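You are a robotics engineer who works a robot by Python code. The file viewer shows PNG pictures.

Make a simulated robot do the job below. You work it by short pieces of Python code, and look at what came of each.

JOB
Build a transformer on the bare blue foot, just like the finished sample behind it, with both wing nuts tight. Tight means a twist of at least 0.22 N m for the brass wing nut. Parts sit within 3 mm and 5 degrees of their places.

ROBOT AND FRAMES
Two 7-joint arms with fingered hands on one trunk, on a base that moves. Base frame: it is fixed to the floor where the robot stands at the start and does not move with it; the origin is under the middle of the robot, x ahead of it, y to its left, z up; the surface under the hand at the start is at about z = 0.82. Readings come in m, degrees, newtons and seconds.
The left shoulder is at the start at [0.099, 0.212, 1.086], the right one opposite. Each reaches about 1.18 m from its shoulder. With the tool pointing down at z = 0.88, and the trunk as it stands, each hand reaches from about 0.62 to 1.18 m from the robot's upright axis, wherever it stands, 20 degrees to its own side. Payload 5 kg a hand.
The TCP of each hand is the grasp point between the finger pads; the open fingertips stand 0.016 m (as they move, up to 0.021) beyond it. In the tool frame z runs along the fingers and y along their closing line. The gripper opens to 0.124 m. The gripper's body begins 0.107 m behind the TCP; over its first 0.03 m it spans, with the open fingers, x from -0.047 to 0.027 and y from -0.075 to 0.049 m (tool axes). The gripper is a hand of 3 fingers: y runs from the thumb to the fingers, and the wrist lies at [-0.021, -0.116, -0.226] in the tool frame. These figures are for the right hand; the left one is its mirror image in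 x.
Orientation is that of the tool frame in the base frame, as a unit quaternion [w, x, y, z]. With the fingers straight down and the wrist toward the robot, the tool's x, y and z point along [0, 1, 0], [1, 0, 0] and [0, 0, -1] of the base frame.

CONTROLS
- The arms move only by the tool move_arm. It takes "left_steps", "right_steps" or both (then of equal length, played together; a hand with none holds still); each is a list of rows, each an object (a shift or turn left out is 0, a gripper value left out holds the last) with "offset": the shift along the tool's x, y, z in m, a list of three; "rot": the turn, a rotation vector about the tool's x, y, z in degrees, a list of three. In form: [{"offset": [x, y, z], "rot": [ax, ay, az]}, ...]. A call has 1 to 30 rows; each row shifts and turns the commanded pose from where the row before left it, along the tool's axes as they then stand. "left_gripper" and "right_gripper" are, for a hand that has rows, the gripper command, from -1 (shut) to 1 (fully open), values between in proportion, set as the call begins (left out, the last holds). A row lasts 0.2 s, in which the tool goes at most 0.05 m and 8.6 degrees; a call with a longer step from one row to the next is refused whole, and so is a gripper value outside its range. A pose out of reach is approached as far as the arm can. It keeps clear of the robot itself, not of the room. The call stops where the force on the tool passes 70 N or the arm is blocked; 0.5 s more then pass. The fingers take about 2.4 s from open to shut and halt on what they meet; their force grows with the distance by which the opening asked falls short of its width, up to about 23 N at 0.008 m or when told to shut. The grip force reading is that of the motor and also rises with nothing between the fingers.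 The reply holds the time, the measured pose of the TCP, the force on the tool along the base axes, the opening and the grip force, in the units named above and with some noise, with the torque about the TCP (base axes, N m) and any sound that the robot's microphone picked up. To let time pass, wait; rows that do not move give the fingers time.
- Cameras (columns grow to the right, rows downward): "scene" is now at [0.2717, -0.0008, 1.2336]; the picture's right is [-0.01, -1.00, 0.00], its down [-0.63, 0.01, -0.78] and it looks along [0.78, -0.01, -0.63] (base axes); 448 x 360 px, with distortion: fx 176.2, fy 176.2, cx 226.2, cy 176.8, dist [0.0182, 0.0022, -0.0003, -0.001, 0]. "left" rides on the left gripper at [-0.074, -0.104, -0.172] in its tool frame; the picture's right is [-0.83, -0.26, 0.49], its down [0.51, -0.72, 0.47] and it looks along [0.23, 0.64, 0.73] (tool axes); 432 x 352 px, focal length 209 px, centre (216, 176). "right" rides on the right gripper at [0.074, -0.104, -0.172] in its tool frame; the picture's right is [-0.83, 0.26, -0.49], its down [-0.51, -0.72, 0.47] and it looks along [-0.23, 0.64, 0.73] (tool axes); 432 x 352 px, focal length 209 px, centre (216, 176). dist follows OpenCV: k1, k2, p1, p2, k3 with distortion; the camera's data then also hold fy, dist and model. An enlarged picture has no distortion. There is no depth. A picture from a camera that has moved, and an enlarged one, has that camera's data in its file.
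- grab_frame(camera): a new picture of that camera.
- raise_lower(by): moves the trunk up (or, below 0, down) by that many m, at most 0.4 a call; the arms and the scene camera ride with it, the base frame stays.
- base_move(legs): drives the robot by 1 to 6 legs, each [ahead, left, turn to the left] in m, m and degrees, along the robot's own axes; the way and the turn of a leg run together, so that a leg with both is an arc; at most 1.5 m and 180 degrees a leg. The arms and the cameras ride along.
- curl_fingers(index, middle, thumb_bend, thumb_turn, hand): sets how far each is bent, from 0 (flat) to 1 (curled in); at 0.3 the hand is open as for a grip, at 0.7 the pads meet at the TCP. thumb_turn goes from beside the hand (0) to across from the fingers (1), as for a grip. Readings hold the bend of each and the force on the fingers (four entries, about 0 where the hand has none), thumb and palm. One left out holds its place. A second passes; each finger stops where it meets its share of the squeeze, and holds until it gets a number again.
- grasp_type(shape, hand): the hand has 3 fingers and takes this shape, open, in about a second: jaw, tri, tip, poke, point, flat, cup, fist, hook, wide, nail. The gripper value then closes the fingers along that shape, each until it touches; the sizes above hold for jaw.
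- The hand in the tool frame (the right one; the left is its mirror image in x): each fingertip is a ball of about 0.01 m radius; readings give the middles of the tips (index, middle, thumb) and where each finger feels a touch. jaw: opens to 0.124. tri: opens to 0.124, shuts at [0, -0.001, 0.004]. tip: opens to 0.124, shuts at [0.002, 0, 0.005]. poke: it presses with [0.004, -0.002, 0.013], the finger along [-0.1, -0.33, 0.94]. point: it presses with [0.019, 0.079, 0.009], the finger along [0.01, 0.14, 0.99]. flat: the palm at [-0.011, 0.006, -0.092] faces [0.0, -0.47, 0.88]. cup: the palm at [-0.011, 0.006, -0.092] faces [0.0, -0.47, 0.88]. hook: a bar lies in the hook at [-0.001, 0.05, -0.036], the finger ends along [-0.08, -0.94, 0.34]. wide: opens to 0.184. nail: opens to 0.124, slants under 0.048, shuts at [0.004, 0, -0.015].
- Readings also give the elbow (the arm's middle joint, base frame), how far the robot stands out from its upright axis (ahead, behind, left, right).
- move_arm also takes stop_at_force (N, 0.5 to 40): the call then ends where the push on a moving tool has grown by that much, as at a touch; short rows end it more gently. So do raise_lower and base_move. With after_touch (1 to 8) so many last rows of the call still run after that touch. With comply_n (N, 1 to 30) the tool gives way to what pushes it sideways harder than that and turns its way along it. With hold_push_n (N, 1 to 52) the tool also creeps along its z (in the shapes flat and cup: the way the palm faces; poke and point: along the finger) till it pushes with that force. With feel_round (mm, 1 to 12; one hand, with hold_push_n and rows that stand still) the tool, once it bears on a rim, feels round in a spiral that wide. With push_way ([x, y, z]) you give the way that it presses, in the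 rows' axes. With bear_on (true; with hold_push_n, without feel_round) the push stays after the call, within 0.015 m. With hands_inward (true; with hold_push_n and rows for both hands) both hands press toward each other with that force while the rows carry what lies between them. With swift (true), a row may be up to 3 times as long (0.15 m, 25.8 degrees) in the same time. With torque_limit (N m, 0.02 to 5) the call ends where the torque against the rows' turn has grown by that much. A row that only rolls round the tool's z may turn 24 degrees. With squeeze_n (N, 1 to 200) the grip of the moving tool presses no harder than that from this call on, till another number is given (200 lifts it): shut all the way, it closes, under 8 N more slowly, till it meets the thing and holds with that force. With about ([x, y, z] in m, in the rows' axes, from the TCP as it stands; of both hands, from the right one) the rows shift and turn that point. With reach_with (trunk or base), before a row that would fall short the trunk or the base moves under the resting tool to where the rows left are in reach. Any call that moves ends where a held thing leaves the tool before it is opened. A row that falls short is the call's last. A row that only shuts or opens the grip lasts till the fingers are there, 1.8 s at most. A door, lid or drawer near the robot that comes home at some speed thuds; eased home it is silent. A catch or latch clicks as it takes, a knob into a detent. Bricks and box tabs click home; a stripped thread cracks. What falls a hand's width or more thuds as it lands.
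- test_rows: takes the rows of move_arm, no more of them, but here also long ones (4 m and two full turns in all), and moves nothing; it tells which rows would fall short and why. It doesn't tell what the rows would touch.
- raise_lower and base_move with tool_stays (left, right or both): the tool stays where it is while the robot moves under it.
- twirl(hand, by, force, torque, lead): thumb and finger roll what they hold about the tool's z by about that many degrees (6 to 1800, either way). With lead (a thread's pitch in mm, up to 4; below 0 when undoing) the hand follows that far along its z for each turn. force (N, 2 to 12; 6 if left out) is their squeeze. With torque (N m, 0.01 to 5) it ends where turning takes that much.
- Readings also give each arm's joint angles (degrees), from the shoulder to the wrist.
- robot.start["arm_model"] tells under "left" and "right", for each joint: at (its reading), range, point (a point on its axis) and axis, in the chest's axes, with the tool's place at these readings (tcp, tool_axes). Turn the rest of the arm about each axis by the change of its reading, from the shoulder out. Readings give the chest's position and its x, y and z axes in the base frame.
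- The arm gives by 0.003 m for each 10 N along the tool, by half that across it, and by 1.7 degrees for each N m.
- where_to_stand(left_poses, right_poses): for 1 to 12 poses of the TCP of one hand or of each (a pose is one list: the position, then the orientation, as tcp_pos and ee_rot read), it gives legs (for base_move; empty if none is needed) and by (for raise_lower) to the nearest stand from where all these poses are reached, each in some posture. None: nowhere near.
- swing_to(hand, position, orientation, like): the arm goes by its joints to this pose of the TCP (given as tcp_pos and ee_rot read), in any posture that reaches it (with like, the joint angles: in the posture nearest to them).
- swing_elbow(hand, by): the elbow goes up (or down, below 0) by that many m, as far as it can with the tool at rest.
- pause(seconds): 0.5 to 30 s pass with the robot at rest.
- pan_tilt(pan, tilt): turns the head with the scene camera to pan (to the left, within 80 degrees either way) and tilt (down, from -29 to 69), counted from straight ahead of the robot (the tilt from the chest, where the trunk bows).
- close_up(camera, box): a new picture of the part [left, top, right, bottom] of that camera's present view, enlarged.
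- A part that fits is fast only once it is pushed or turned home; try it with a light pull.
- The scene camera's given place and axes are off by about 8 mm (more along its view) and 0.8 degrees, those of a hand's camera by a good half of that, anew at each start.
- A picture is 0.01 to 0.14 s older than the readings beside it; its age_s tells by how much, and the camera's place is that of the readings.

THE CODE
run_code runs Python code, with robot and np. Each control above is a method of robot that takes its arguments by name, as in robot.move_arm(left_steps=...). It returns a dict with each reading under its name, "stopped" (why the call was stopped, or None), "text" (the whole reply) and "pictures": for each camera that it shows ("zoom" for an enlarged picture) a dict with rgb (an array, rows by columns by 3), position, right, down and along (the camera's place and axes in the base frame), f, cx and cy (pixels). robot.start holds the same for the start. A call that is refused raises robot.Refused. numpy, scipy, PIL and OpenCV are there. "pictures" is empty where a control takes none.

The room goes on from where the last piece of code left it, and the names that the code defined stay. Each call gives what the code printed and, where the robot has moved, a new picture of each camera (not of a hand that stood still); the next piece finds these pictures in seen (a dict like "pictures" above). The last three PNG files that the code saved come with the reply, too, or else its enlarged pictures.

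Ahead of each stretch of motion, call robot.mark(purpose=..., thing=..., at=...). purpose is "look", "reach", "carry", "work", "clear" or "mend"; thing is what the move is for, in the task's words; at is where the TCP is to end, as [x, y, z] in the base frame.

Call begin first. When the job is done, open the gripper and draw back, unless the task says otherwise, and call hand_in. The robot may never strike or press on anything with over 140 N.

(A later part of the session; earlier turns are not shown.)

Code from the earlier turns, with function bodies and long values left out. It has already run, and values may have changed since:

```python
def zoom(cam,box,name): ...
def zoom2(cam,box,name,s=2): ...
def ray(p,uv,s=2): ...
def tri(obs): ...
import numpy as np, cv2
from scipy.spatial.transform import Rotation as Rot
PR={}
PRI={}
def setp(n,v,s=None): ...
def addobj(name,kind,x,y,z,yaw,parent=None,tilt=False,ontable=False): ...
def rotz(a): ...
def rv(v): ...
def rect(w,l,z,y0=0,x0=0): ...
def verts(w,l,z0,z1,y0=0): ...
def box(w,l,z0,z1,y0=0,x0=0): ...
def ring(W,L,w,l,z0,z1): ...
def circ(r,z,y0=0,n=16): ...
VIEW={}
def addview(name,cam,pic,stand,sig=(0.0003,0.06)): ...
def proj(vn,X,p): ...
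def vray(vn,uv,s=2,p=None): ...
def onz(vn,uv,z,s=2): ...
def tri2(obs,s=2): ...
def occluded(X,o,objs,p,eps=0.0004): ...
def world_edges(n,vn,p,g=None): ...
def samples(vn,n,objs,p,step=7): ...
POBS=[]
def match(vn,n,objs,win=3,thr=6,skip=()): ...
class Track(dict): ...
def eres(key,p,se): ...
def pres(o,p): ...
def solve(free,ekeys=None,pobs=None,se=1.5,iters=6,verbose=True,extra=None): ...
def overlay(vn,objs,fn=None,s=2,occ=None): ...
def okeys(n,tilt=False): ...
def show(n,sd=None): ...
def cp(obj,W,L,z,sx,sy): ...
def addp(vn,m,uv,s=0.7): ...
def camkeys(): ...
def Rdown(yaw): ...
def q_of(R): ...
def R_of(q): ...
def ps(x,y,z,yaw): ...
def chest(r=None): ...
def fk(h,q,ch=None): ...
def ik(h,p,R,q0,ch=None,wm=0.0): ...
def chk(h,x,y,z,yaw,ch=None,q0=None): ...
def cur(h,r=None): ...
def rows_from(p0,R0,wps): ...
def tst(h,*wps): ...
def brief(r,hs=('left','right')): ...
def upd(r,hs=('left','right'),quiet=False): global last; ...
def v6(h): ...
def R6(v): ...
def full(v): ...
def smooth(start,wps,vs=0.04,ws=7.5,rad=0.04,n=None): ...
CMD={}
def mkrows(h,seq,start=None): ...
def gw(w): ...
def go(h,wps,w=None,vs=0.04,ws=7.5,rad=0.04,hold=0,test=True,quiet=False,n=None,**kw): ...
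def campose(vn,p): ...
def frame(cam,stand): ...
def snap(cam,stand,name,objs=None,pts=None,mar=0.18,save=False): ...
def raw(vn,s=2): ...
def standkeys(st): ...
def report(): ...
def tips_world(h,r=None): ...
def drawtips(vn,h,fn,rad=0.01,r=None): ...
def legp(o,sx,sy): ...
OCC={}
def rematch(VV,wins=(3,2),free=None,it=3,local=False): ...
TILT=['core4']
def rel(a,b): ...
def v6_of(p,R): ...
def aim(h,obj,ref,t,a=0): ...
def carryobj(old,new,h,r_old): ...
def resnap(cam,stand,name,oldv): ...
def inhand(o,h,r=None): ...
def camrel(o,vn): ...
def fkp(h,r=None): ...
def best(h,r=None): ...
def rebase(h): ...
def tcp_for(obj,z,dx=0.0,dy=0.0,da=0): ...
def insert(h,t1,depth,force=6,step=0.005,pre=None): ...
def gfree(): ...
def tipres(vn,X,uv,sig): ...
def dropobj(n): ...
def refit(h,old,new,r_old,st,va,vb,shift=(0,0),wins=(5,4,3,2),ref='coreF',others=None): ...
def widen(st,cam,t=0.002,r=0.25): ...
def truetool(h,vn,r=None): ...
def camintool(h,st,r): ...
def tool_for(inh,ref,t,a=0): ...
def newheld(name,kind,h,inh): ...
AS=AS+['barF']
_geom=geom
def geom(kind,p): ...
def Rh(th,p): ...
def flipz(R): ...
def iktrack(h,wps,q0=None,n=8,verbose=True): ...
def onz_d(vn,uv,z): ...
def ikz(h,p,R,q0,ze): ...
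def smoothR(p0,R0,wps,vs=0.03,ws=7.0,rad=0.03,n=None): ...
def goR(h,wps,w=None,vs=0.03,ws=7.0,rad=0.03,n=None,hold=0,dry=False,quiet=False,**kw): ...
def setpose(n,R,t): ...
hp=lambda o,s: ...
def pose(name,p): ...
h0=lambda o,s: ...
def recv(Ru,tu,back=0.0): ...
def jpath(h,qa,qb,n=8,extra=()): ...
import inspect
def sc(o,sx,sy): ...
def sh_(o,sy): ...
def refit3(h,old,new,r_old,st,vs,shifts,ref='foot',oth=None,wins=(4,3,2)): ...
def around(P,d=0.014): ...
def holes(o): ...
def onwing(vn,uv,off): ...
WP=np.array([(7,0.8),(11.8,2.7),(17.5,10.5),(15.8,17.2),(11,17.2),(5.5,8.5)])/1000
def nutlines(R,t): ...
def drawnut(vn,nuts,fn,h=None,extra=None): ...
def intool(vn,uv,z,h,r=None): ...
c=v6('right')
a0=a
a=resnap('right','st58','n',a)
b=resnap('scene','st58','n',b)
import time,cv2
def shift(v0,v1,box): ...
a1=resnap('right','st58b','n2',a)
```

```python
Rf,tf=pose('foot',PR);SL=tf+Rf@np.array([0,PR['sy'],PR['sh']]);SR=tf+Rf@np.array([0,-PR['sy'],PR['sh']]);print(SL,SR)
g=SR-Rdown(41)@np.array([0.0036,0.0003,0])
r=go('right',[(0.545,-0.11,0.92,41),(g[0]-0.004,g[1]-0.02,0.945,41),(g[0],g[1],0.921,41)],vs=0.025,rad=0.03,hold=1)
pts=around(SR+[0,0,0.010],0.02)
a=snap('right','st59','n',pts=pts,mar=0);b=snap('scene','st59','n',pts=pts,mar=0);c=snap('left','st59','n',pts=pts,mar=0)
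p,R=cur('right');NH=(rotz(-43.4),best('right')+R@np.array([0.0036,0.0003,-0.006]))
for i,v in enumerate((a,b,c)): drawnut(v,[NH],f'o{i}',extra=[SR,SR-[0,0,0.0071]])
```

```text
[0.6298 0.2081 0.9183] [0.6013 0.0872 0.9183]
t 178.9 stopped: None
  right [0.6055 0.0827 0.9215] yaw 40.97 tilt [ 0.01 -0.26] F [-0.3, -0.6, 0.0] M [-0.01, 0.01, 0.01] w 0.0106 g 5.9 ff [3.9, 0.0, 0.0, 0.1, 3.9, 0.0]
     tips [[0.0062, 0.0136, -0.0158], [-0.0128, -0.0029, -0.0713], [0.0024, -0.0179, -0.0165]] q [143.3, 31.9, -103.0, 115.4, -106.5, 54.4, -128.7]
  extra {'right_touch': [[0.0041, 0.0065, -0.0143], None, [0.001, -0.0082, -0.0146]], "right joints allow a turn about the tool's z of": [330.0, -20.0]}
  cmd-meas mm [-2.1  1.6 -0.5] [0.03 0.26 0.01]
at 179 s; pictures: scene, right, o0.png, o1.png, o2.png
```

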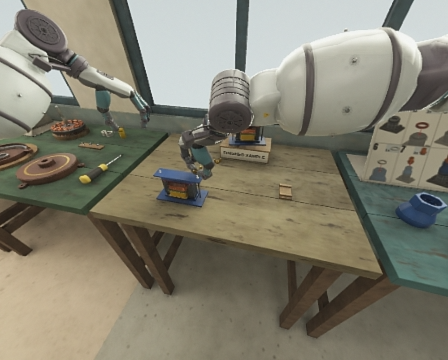

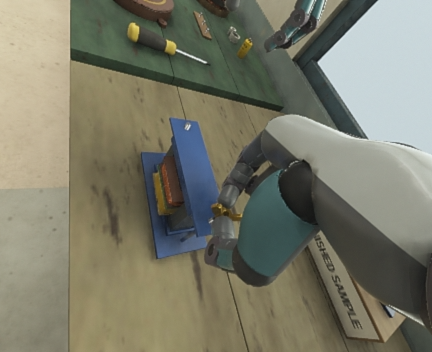

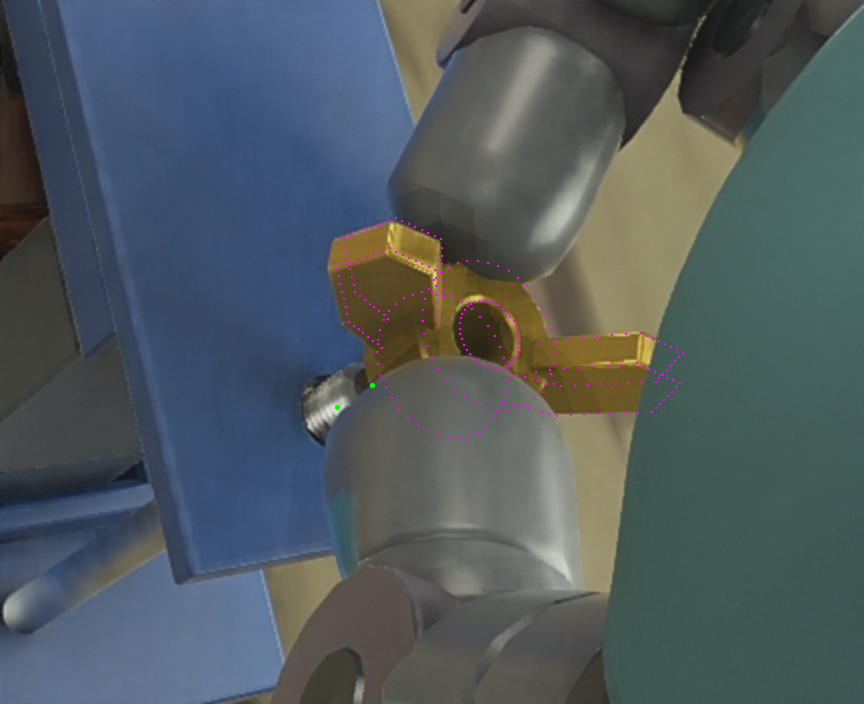

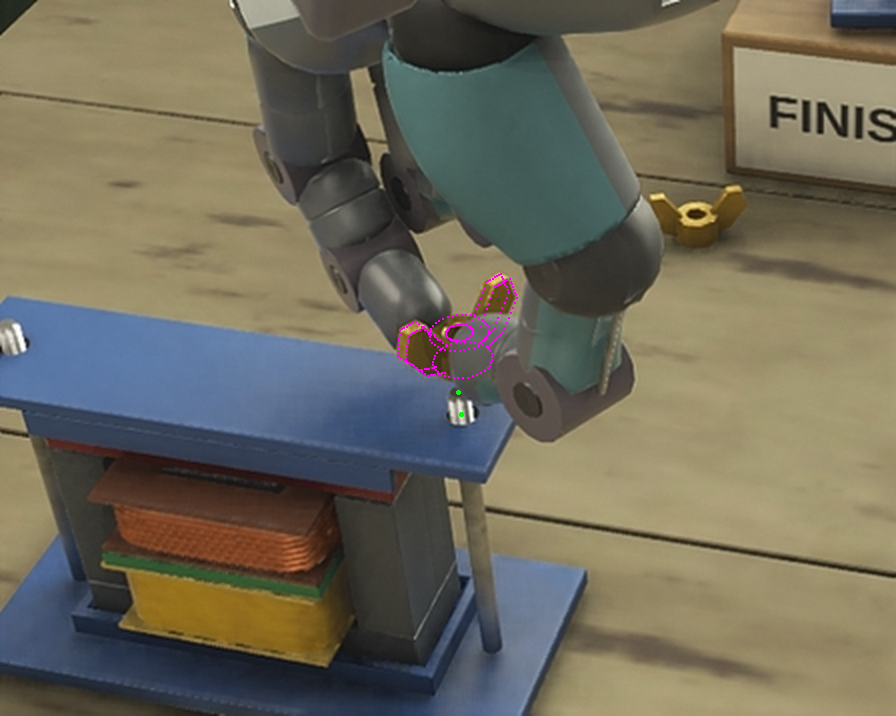

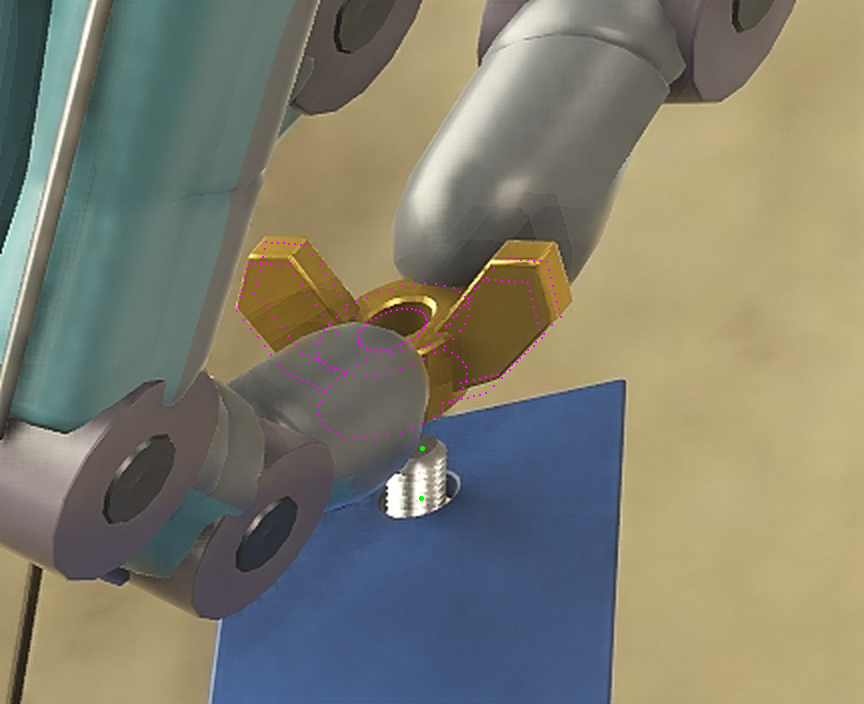

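```python
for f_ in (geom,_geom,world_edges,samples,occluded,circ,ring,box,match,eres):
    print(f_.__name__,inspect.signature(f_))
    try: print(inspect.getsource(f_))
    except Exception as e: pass
g=geom('nut',PR) if 'kind' in str(inspect.signature(geom)) or True else None
print(type(g),len(g))
for x in g:
    print(type(x),np.shape(x) if not isinstance(x,list) else (len(x),x[:2]))
```

```text
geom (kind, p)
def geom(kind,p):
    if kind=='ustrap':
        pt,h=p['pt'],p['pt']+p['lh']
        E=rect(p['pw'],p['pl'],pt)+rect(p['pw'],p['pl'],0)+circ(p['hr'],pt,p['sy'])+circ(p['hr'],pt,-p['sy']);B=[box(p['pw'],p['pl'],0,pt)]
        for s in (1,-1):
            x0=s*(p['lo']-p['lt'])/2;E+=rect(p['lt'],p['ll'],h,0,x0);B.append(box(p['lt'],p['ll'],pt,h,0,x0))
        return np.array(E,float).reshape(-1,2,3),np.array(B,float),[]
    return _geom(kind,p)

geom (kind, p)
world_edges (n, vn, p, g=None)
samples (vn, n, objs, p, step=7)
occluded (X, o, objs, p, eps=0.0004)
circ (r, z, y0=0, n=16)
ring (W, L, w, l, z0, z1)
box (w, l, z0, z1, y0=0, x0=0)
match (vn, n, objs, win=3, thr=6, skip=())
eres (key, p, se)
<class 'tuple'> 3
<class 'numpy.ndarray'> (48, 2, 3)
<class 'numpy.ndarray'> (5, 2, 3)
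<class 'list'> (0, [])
at 179 s; pictures: none, as the robot has not moved
```

```python
print(geom('foot',PR)[2])
_geom2=geom
def geom(kind,p):
    if kind=='wnut':
        E=circ(0.0033,0.0085)
        E=list(E)
        for s in (1,-1):
            for o in (0.0016,-0.0016):
                P=np.c_[s*WP[:,0],0*WP[:,0]+o,WP[:,1]]
                E+=[[P[i],P[i+1]] for i in range(1,5)]
            for i in (3,4): E.append([[s*WP[i,0],0.0016,WP[i,1]],[s*WP[i,0],-0.0016,WP[i,1]]])
        return np.array(E,float).reshape(-1,2,3),np.array([box(0.001,0.001,0.001,0.002)],float),[]
    return _geom2(kind,p)
addobj('strapF','strap',0,0,0,0);PR['strapF.rx']=0;PR['strapF.ry']=0;TILT.append('strapF')
PRI.setdefault('strapF.rx',PRI['s52.rx'] if 's52.rx' in PRI else (0,5));PRI.setdefault('strapF.ry',PRI['s52.ry'] if 's52.ry' in PRI else (0,5))
print({k:(PR[k],PRI.get(k)) for k in okeys('s52',True)})
setpose('strapF',*pose('s52',PR))
AS2=AS+['strapF']
aw=snap('right','st59','w',objs=['strapF','foot'],mar=0.05);bw=snap('scene','st59','w',objs=['strapF','foot'],mar=0.05);cw=snap('left','st59','w',objs=['strapF','foot'],mar=0.05)
for i,v in enumerate((aw,bw,cw)): OCC[v]=AS2;overlay(v,AS2,f'o{i}')
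```

```text
[(0.06208363818282807, 0.002700539570147307, 0.008492895319399972, 0.09482166611783024), (-0.06208363818282807, 0.002700539570147307, 0.008492895319399972, 0.09482166611783024)]
{'s52.x': (0.6152522224452209, (0.6153175250093097, 0.05)), 's52.y': (0.14725868217092, (0.1468768423308801, 0.05)), 's52.z': (0.8994300420852165, (0.8988345920167378, 0.05)), 's52.a': (-13.328966225471868, (-13.200782166165443, 30)), 's52.rx': (0.025679616462805185, (-0.3427283232488469, 5)), 's52.ry': (0.3214285239588213, (-0.06514589800571667, 5))}
at 179 s; pictures: o0.png, o1.png, o2.png
```

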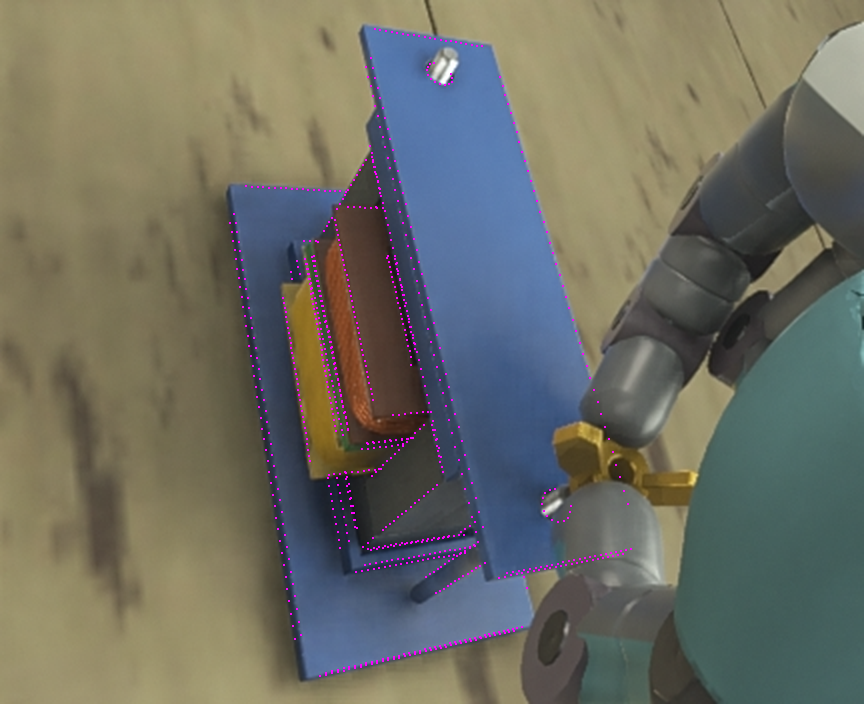

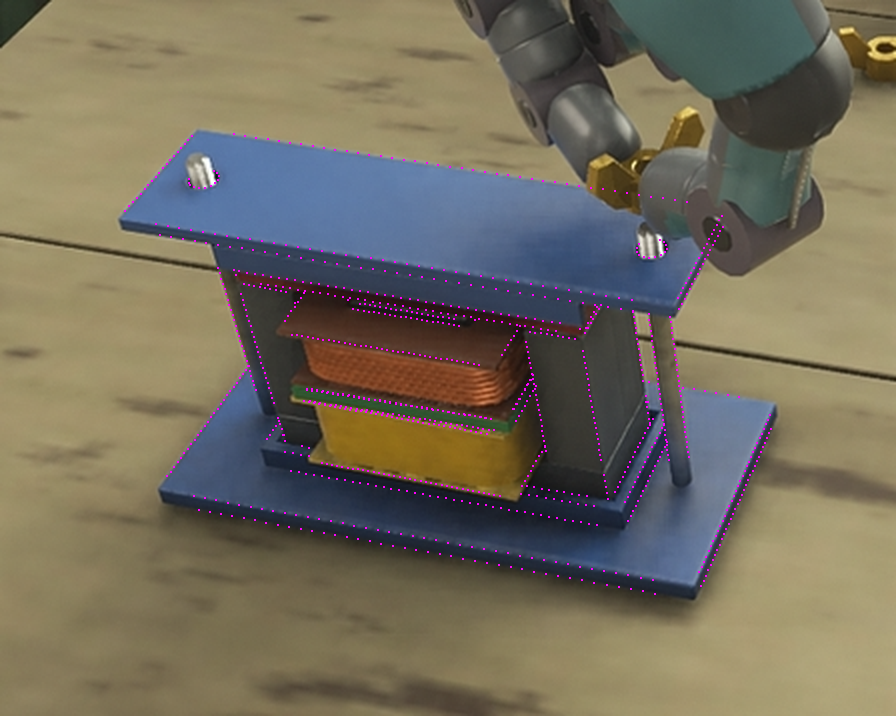

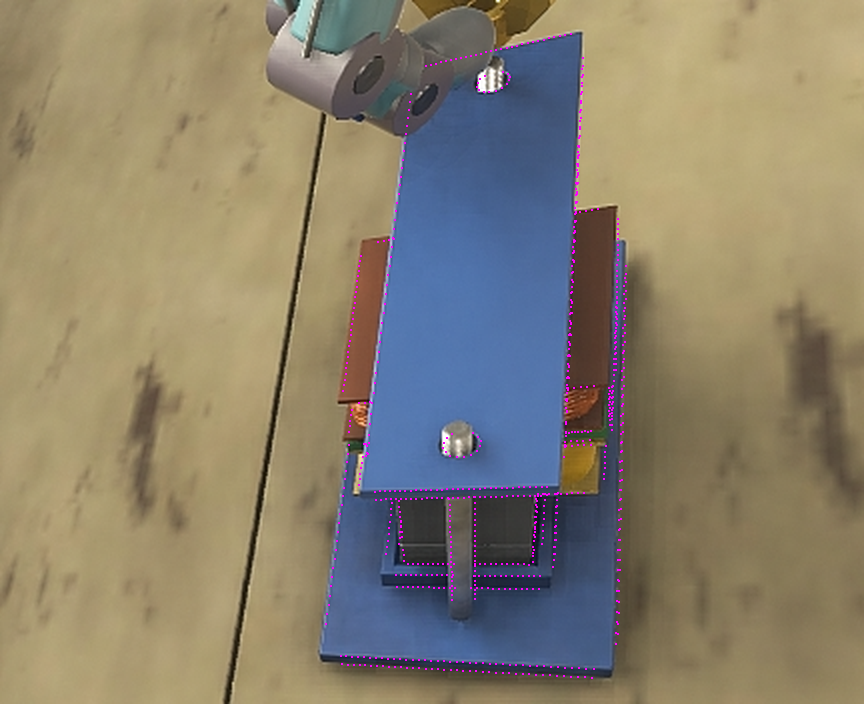

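```python
VIEW[aw]['masks']=[[(550,420),(590,380),(864,300),(864,704),(520,704),(520,600),(555,560)]]
VIEW[bw]['masks']=[[(580,150),(830,100),(830,280),(700,280),(640,225),(585,200)]]
VIEW[cw]['masks']=[[(260,0),(520,0),(500,60),(410,145),(260,100)]]
rematch({v:AS2 for v in (aw,bw,cw)},(5,3,2),free=standkeys('st59')+okeys('strapF',True),local=True);rel('strapF','foot')
def newnut(n,R,t):
    addobj(n,'wnut',*t,0);PR[n+'.rx']=0.;PR[n+'.ry']=0.;TILT.append(n)
    for k in ('rx','ry'): PRI[n+'.'+k]=(0,10)
    setpose(n,R,t)
def npt(n,x,y,z): return (n,(lambda p:(x/1000,y/1000,z/1000)))
newnut('n59',*NH)
for v,L in ((a,[((-13.4,0,17.2),(414,248)),((0,0,8.5),(486,331)),((11,0,17.2),(641,349))]),(c,[((13.4,0,17.2),(278,247)),((-13.4,0,17.2),(524,250)),((0,0,8.5),(400,317))]),(b,[((-13.4,0,17.2),(411,328)),((13.4,0,17.2),(499,279)),((0,0,8.5),(459,330))])):
    for P,uv in L: addp(v,npt('n59',*P),uv,1.0)
solve(okeys('n59',True),ekeys=[],pobs=[o for o in POBS if o[1]=='n59'],iters=5)
def nutrel(n,s):
    R,t=pose(n,PR);Rf,tf=pose('foot',PR);S=tf+Rf@np.array([0,s*PR['sy'],PR['sh']])
    print(n,'base - stud tip (mm, base axes)',np.round((t-S)*1000,2),'tilt',np.round(np.degrees(R[:2,2]),1),'yaw %.1f'%np.degrees(np.arctan2(R[1,0],R[0,0])))
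nutrel('n59',-1)
for i,v in enumerate((a,b,c)): drawnut(v,[pose('n59',PR)],f'o{i}',extra=[SR,SR-[0,0,0.0071]])
```

```text
edge med px 0.40465486643512893 n 1510
edge med px 0.3024011239390622 n 1455
edge med px 0.2841984763820504 n 1441
strapF in foot [-0.37 -0.37 78.03] rot [ 0.09  0.37 -0.11]
pt rms 0.8637164432777965
n59 base - stud tip (mm, base axes) [ 1.78 -0.99  9.15] tilt [-0.  -2.5] yaw -41.3
at 179 s; pictures: o0.png, o1.png, o2.png
```

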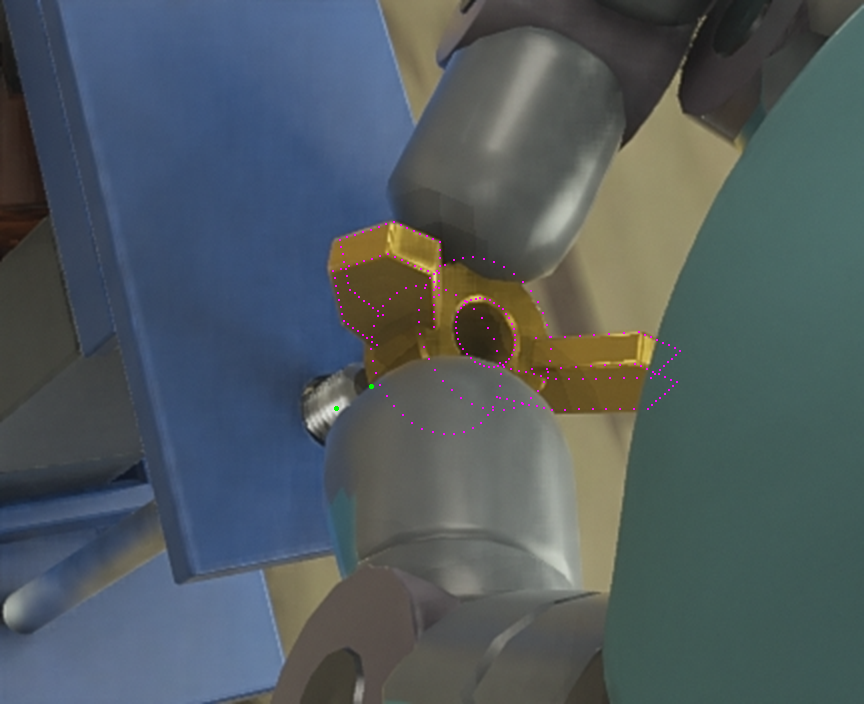

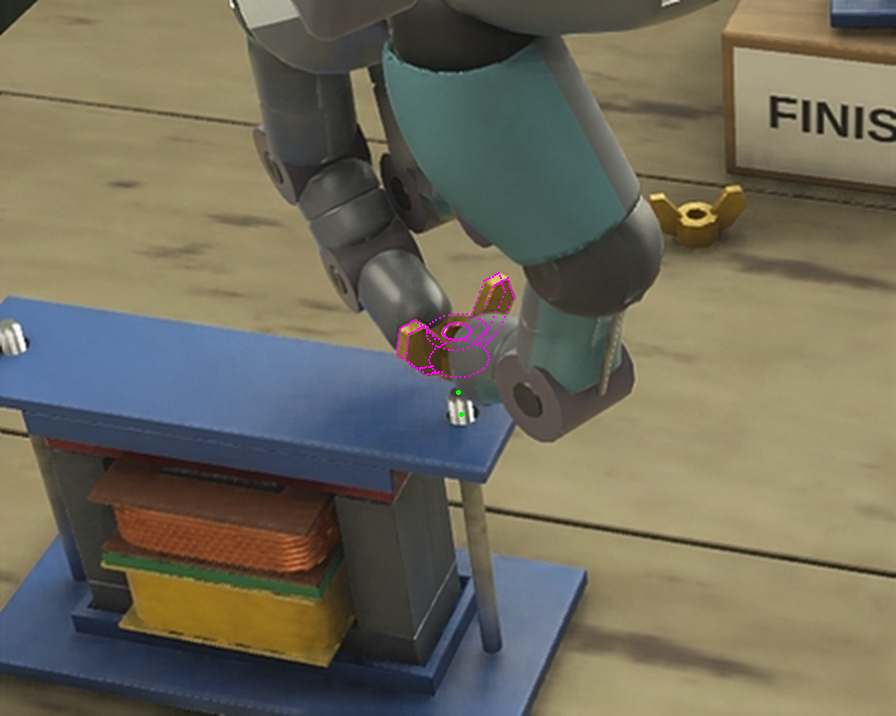

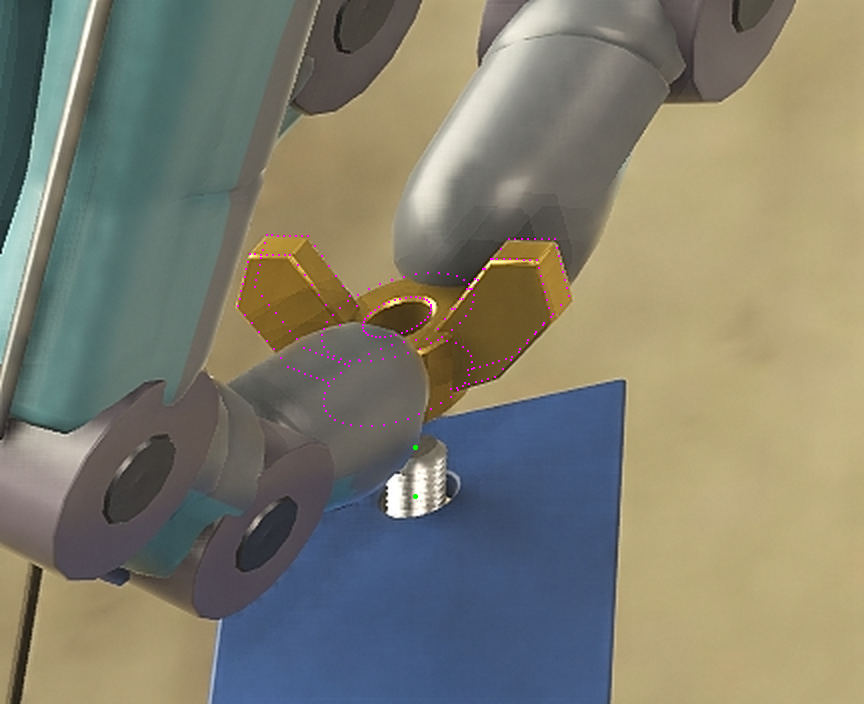

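```python
def stud(s):
    Rf,tf=pose('foot',PR);return tf+Rf@np.array([0,s*PR['sy'],PR['sh']])
def renut(h,old,new,st,W,Z,s,fit=True,dm=(0,0)):
    "W: wide views (holding hand's first), Z: zoom views"
    W2=[];Z2=[]
    for v in W: x=resnap(VIEW[v]['cam'],st,'w',v);OCC[x]=OCC[v];W2.append(x)
    for v in Z: x=resnap(VIEW[v]['cam'],st,'n',v);OCC[x]=[new];Z2.append(x)
    rematch({v:AS2 for v in W2},(6,4,2),free=standkeys(st),local=True)
    Rc0,tc0=campose(W[0],PR);Rc1,tc1=campose(W2[0],PR);Ro,to=pose(old,PR);Q=Rc1@Rc0.T
    newnut(new,Q@Ro,tc1+Q@(to-tc0));nutrel(new,s)
    if fit:
        rematch({v:[new] for v in Z2},(4,3,2),free=okeys(new,True),local=True);nutrel(new,s)
    for i,v in enumerate(Z2): drawnut(v,[pose(new,PR)],f'o{i}',extra=[stud(s),stud(s)-[0,0,0.0071]])
    return W2,Z2
def aimnut(h,n,s,dz,level=0.0):
    R,t=pose(n,PR);ax=np.cross(R[:,2],[0,0,1]);Q=rv(np.degrees(ax)*level);c=CMD[h]
    return v6_of(stud(s)+[0,0,dz]+Q@(c[:3]-t),Q@R6(c))
t1=aimnut('right','n59',-1,0.002,0.5);print(t1)
r=go('right',[t1],n=3,hold=1)
W,Z=renut('right','n59','n60','st60',[aw,bw,cw],[a,b,c],-1)
```

```text
[ 0.6016  0.0852  0.9139 41.     -1.2668  0.0136]
t 179.9 stopped: None
  right [0.6043 0.0841 0.9128] yaw 40.96 tilt [-0.01 -1.13] F [-0.8, 0.7, 0.0] M [0.02, -0.02, -0.01] w 0.0106 g 6.1 ff [3.8, 0.1, 0.0, 0.0, 3.8, 0.1]
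     tips [[0.0062, 0.0136, -0.0158], [-0.0128, -0.0029, -0.0713], [0.0024, -0.0179, -0.0165]] q [143.1, 31.2, -103.4, 115.5, -107.2, 55.0, -128.3]
  extra {'right_touch': [[0.0046, 0.006, -0.0142], None, [0.0017, -0.008, -0.0162]], "right joints allow a turn about the tool's z of": [330.0, -20.0]}
  cmd-meas mm [-2.7  1.1  1.1] [ 0.04 -0.14  0.  ]
edge med px 0.5870548948274 n 1510
edge med px 0.4677260739958362 n 1466
edge med px 0.3436693654473779 n 1294
n60 base - stud tip (mm, base axes) [-1.87 -0.02  1.29] tilt [-0.1 -1.7] yaw -41.3
edge med px 1.299069284122467 n 153
edge med px 0.9660157809751384 n 142
edge med px 0.7334627320965376 n 132
n60 base - stud tip (mm, base axes) [-2.5  -0.42  1.45] tilt [ 1.9 -0.3] yaw -41.2
at 180 s; pictures: scene, right, o0.png, o1.png, o2.png
```

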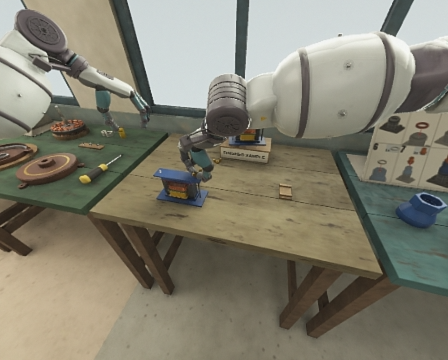

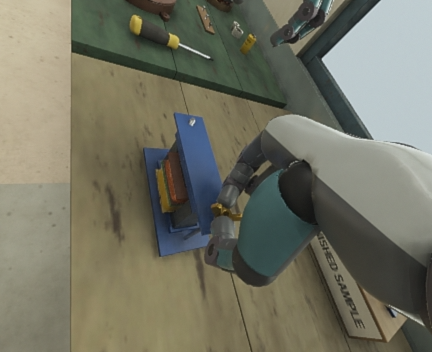

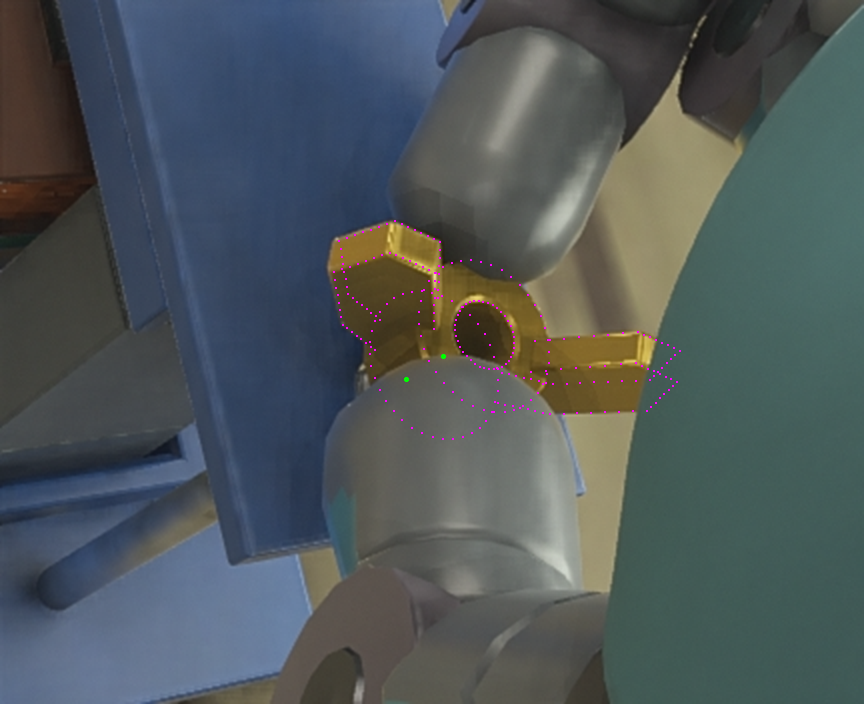

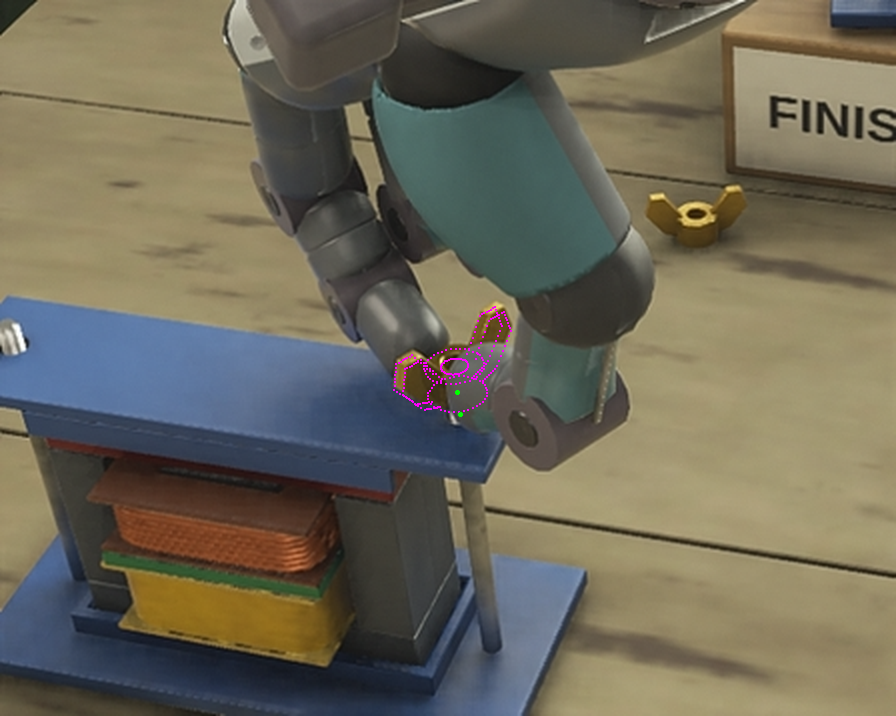

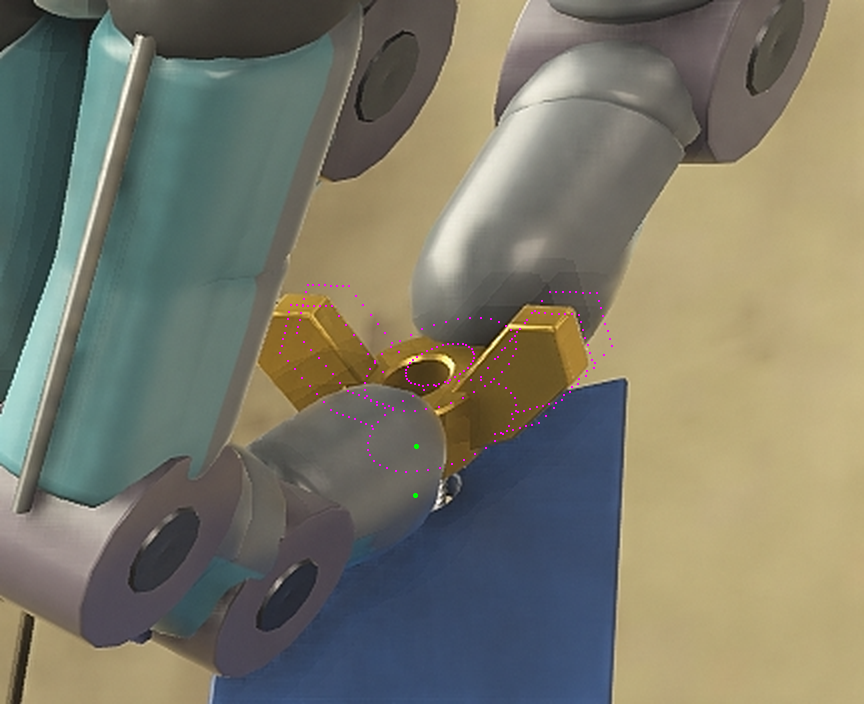

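```python
def track(v0,v1,uv,half=26,guess=(0,0),rng=90):
    g=lambda v:VIEW[v]['pic']['rgb'].astype(np.float32)
    A,B=g(v0),g(v1);x,y=int(round(uv[0]/2)),int(round(uv[1]/2));hh=half//2
    T=A[y-hh:y+hh+1,x-hh:x+hh+1];res=cv2.matchTemplate(B,T,cv2.TM_CCOEFF_NORMED)
    m=np.zeros_like(res,bool);cx,cy=x-hh+int(guess[0]/2),y-hh+int(guess[1]/2);m[max(cy-rng//2,1):cy+rng//2,max(cx-rng//2,1):cx+rng//2]=1;res=np.where(m,res,-1)
    j,i=np.unravel_index(res.argmax(),res.shape)
    dx=(res[j,i-1]-res[j,i+1])/(2*(res[j,i-1]-2*res[j,i]+res[j,i+1]));dy=(res[j-1,i]-res[j+1,i])/(2*(res[j-1,i]-2*res[j,i]+res[j+1,i]))
    return (uv[0]+(i+dx+hh-x)*2,uv[1]+(j+dy+hh-y)*2),float(res.max())
def tracknut(old,new,Z0,Z1,s,half=(34,24,34)):
    POBS[:]=[o for o in POBS if o[1]!=new]
    for v0,v1,hf in zip(Z0,Z1,half):
        for o in [o for o in POBS if o[0]==v0 and o[1]==old]:
            uv,sc_=track(v0,v1,o[3],hf);print(VIEW[v1]['cam'],np.round(np.array(uv)-o[3],1),round(sc_,2),end=' | ')
            if sc_>0.7: addp(v1,(new,o[2]),uv,1.0)
    print()
    solve(okeys(new,True),ekeys=[],pobs=[o for o in POBS if o[1]==new],iters=5);nutrel(new,s)
    for i,v in enumerate(Z1): drawnut(v,[pose(new,PR)],f'o{i}',extra=[stud(s),stud(s)-[0,0,0.0071]])
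for k in standkeys('st60'): PR[k]=0.
widen('st60','right')
VIEW[W[0]]['masks']=[[(550,420),(590,380),(864,300),(864,704),(520,704),(520,600),(555,560)]]
rematch({v:AS2 for v in W},(10,8,6,4,3,2),free=standkeys('st60'),local=True)
print({k:round(PR[k],4) for k in standkeys('st60')})
tracknut('n59','n60',[a,b,c],Z,-1)
overlay(W[0],AS2,'o1')
```

```text
edge med px 0.9874419353924622 n 1517
edge med px 0.8293217838323084 n 1515
edge med px 0.6599634047626802 n 1511
edge med px 0.4894059134132446 n 1471
edge med px 0.4731086395363564 n 1453
edge med px 0.36777505093997004 n 1398
{'st60.right.t0': 0.0021, 'st60.right.r0': -0.1651, 'st60.right.t1': -0.0012, 'st60.right.r1': -0.2124, 'st60.right.t2': 0.0018, 'st60.right.r2': 0.2516, 'st60.scene.t0': -0.0001, 'st60.scene.r0': -0.0165, 'st60.scene.t1': -0.0, 'st60.scene.r1': 0.0055, 'st60.scene.t2': 0.0001, 'st60.scene.r2': 0.033, 'st60.left.t0': 0.0004, 'st60.left.r0': -0.0523, 'st60.left.t1': 0.0001, 'st60.left.r1': 0.0505, 'st60.left.t2': -0.0002, 'st60.left.r2': -0.0199}
right [0.  0.1] 0.99 | right [0. 0.] 0.99 | right [0.2 0.3] 0.91 | scene [-2.6 30.2] 0.9 | scene [-4.5 29.7] 0.86 | scene [-2.2 28.8] 0.93 | left [20.6 58.2] 0.77 | left [17.3 65.3] 0.91 | left [17.6 58.5] 0.91 | 
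pt rms 0.7457618755471851
n60 base - stud tip (mm, base axes) [ 0.05 -0.2   1.03] tilt [ 0.1 -1.5] yaw -41.5
at 180 s; pictures: o0.png, o2.png, o1.png
```

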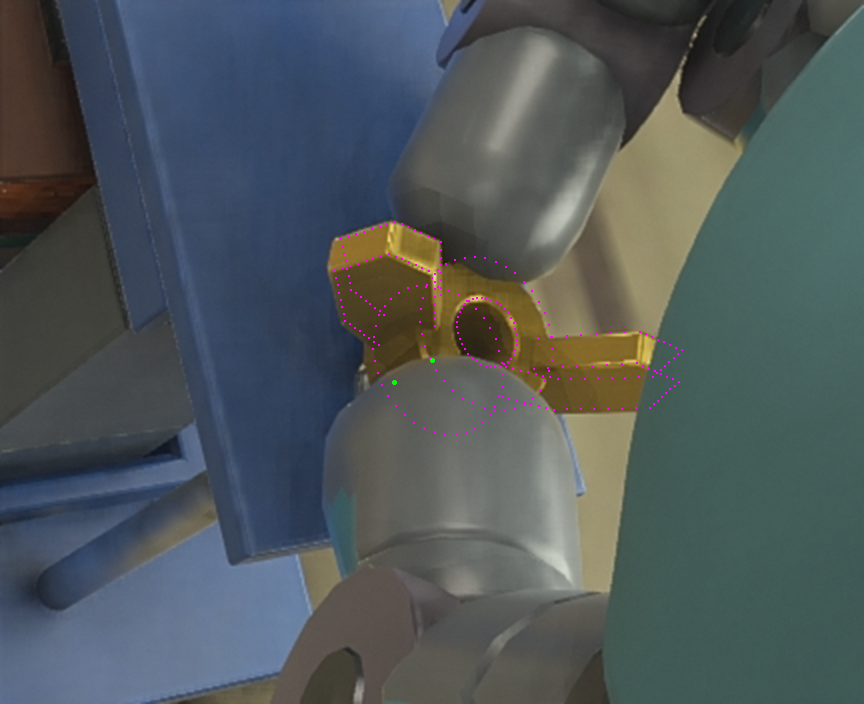

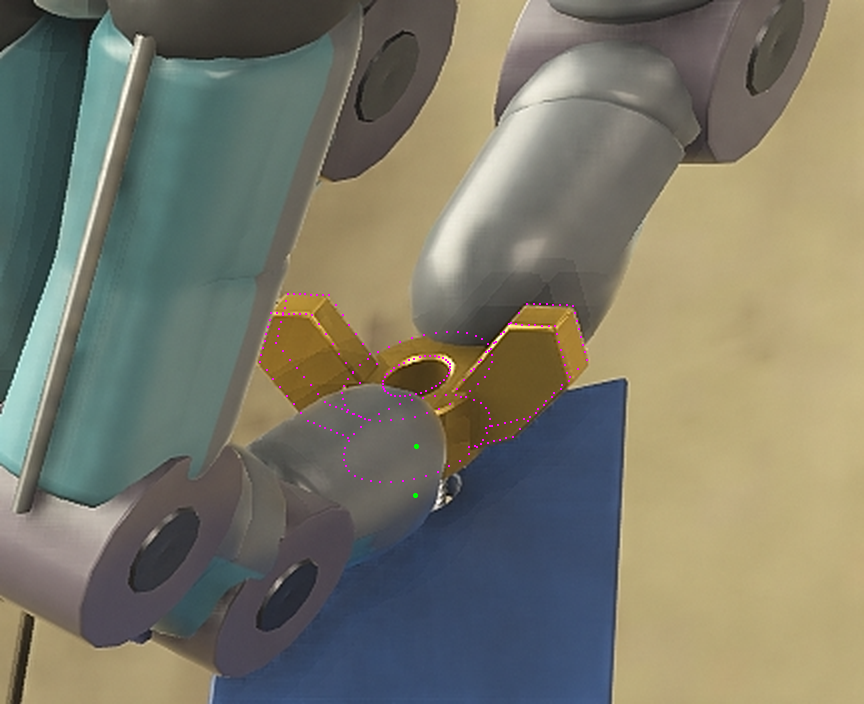

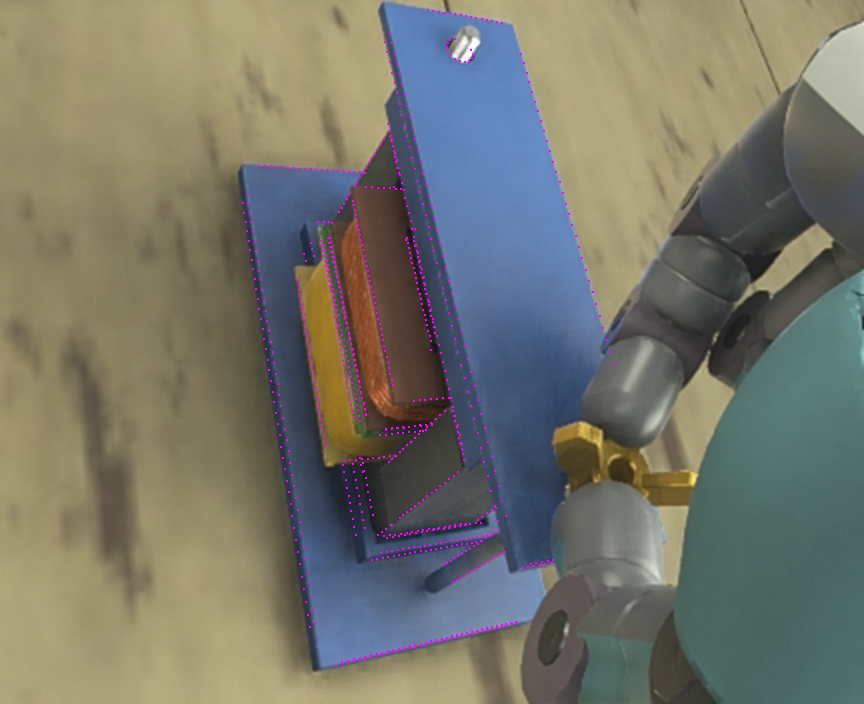

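```python
t1=CMD['right'].copy();t1[1]+=0.0002;t1[2]-=0.001
r=insert('right',t1,0.005,force=2,step=0.001)
def renut(h,old,new,st,W,Z,s):
    W2=[];Z2=[]
    for v in W: x=resnap(VIEW[v]['cam'],st,'w',v);OCC[x]=OCC[v];W2.append(x)
    for v in Z: x=resnap(VIEW[v]['cam'],st,'n',v);Z2.append(x)
    widen(st,h)
    rematch({v:AS2 for v in W2},(10,8,6,4,3,2),free=standkeys(st),local=True)
    Rc0,tc0=campose(W[0],PR);Rc1,tc1=campose(W2[0],PR);Ro,to=pose(old,PR);Q=Rc1@Rc0.T
    newnut(new,Q@Ro,tc1+Q@(to-tc0));nutrel(new,s)
    tracknut(old,new,Z,Z2,s)
    return W2,Z2
W,Z=renut('right','n60','n61','st61',W,Z,-1)
```

```text
t 181.0 stopped: stopped in row 3 (right hand): the force on the tool changed by as much as was asked; the commanded pose now lies on the row's line, as far along as the tool got
  right [0.6043 0.0855 0.9117] yaw 40.96 tilt [-0.01 -1.13] F [-0.4, -1.9, 0.2] M [-0.02, -0.03, -0.01] w 0.0103 g 5.8 ff [3.8, 0.0, 0.0, 0.1, 4.4, 0.0]
     tips [[0.0062, 0.0133, -0.0151], [-0.0128, -0.0029, -0.0713], [0.0024, -0.0179, -0.0165]] q [142.9, 31.2, -103.4, 115.5, -107.4, 55.0, -128.1]
  extra {'right_touch': [[0.0033, 0.0059, -0.0134], None, [0.0016, -0.0089, -0.0152]], "right joints allow a turn about the tool's z of": [330.0, -20.0], 'stopped in row 3 (right hand)': "the force on the tool changed by as much as was asked; the commanded pose now lies on the row's line, as far along as the tool got"}
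fk [0.6043 0.0855 0.9111] best [0.6045 0.085  0.9109]
edge med px 0.6093605755408925 n 1515
edge med px 0.5213385164385301 n 1503
edge med px 0.3973468697138369 n 1496
edge med px 0.31634809862143853 n 1452
edge med px 0.2912815564687665 n 1428
edge med px 0.2748827520346449 n 1407
n61 base - stud tip (mm, base axes) [ 0.58  0.75 -0.87] tilt [-0.2 -1.4] yaw -41.3
right [-1.7  4.6] 0.95 | right [1.5 3.7] 0.95 | right [-0.2  3.5] 0.94 | scene [-0.7  6.7] 0.94 | scene [-1.5  6. ] 0.96 | scene [-0.7  5.5] 0.93 | left [ 4.8 11.8] 0.87 | left [ 3.8 14. ] 0.98 | left [ 2.9 11.9] 0.93 | 
pt rms 0.6860417509362605
n61 base - stud tip (mm, base axes) [-0.01  0.36 -0.33] tilt [-0.8 -1.4] yaw -41.4
at 181 s; pictures: scene, o0.png, o1.png, o2.png
```

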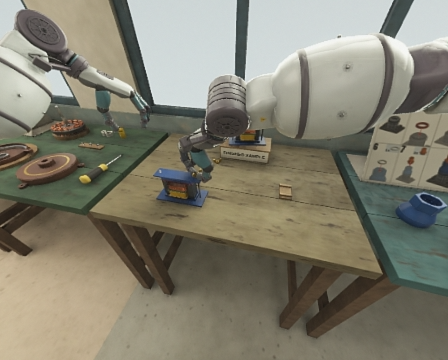

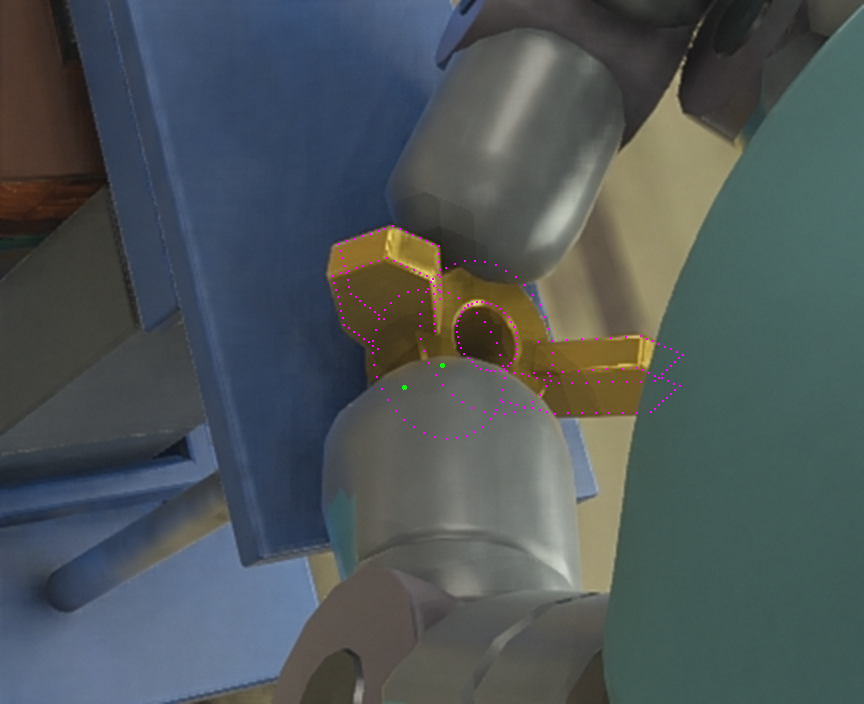

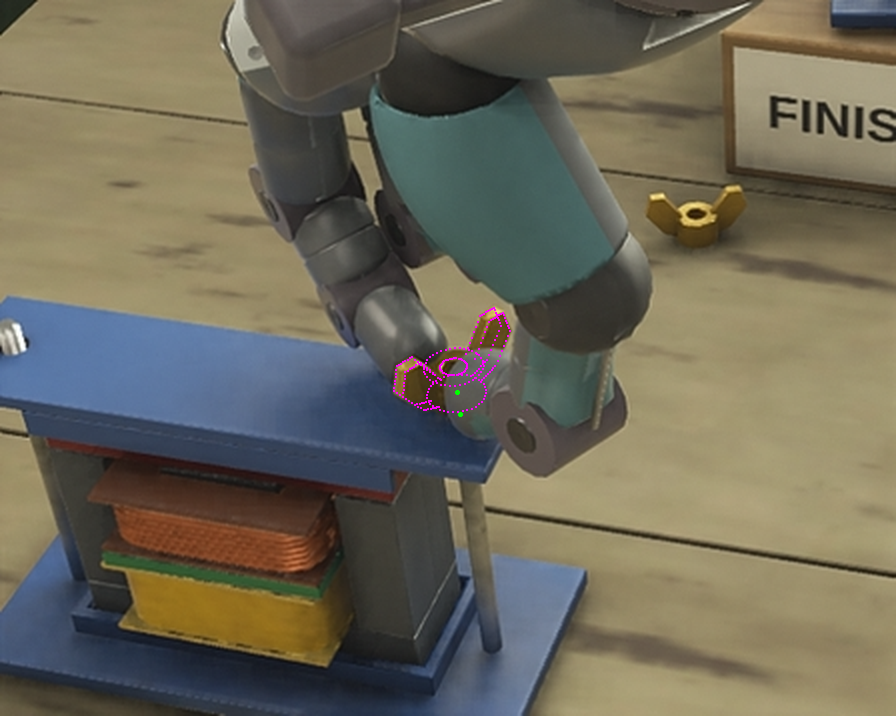

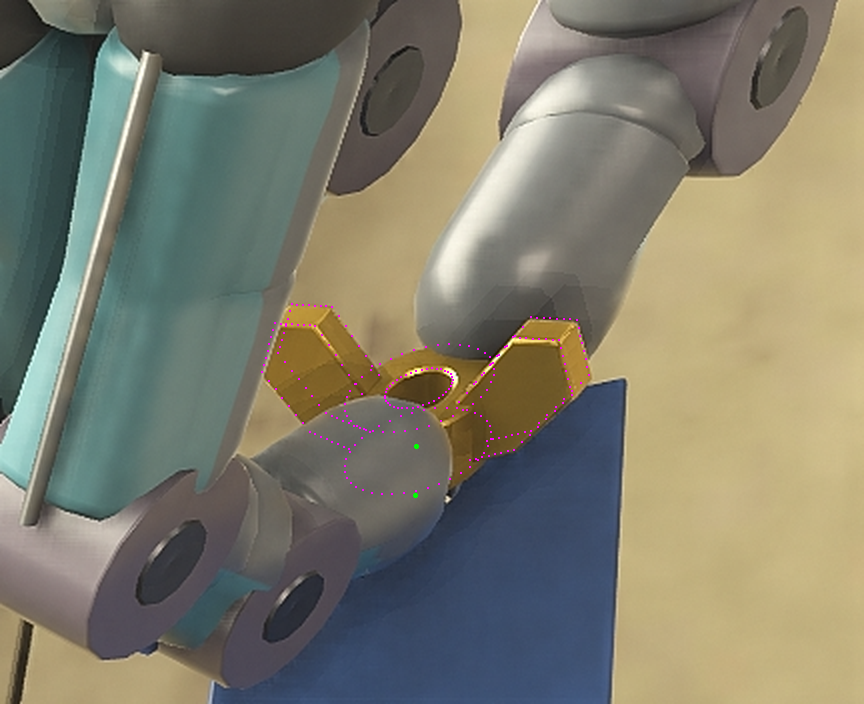

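```python
p,R=truetool('right',Z[0]);ab=R.T@(stud(-1)-p);print('stud tip in tool',np.round(ab*1000,2))
robot.mark(purpose='work',thing='wing nut',at=[float(x) for x in cur('right')[0]])
Rn=cur('right')[1];e=np.degrees(Rot.from_matrix(Rn.T@Rdown(40.96)).as_rotvec());print(e)
abt=[float(ab[0]),float(ab[1]),float(ab[2])]
rows=[{'offset':[0,0,0],'rot':[float(e[0]),float(e[1]),4]}]+[{'offset':[0,0,0],'rot':[0,0,8.5]}]*10
r=upd(robot.move_arm(right_steps=rows,about=abt,hold_push_n=2,torque_limit=0.15),('right',))
def look3(st,Z,nuts=()):
    out=[]
    for i,v in enumerate(Z):
        x=resnap(VIEW[v]['cam'],st,'n',v);out.append(x);drawnut(x,list(nuts),f'o{i}',extra=[stud(sd_),stud(sd_)-[0,0,0.0071]])
    return out
sd_=-1
Z2=look3('st62',Z)
```

```text
stud tip in tool [ 3.43 -1.62 -7.73]
[-0.7479  0.8449  0.0099]
t 183.6 stopped: None
  right [0.5987 0.0853 0.9103] yaw -48.27 tilt [-0.35 -0.38] F [4.3, 0.5, 0.9] M [-0.02, 0.08, 0.0] w 0.0109 g 6.1 ff [6.5, 0.0, 0.0, 0.0, 3.6, 0.0]
     tips [[0.0059, 0.0136, -0.0146], [-0.0128, -0.0029, -0.0713], [0.0034, -0.0154, -0.0175]] q [142.5, 12.1, -101.8, 106.2, -100.4, 106.5, -42.0]
  extra {'right_touch': [[0.0058, 0.0071, -0.0128], None, [0.0046, -0.0078, -0.0149]], "right joints allow a turn about the tool's z of": [240.0, -110.0]}
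at 184 s; pictures: scene, right, o0.png, o1.png, o2.png
```

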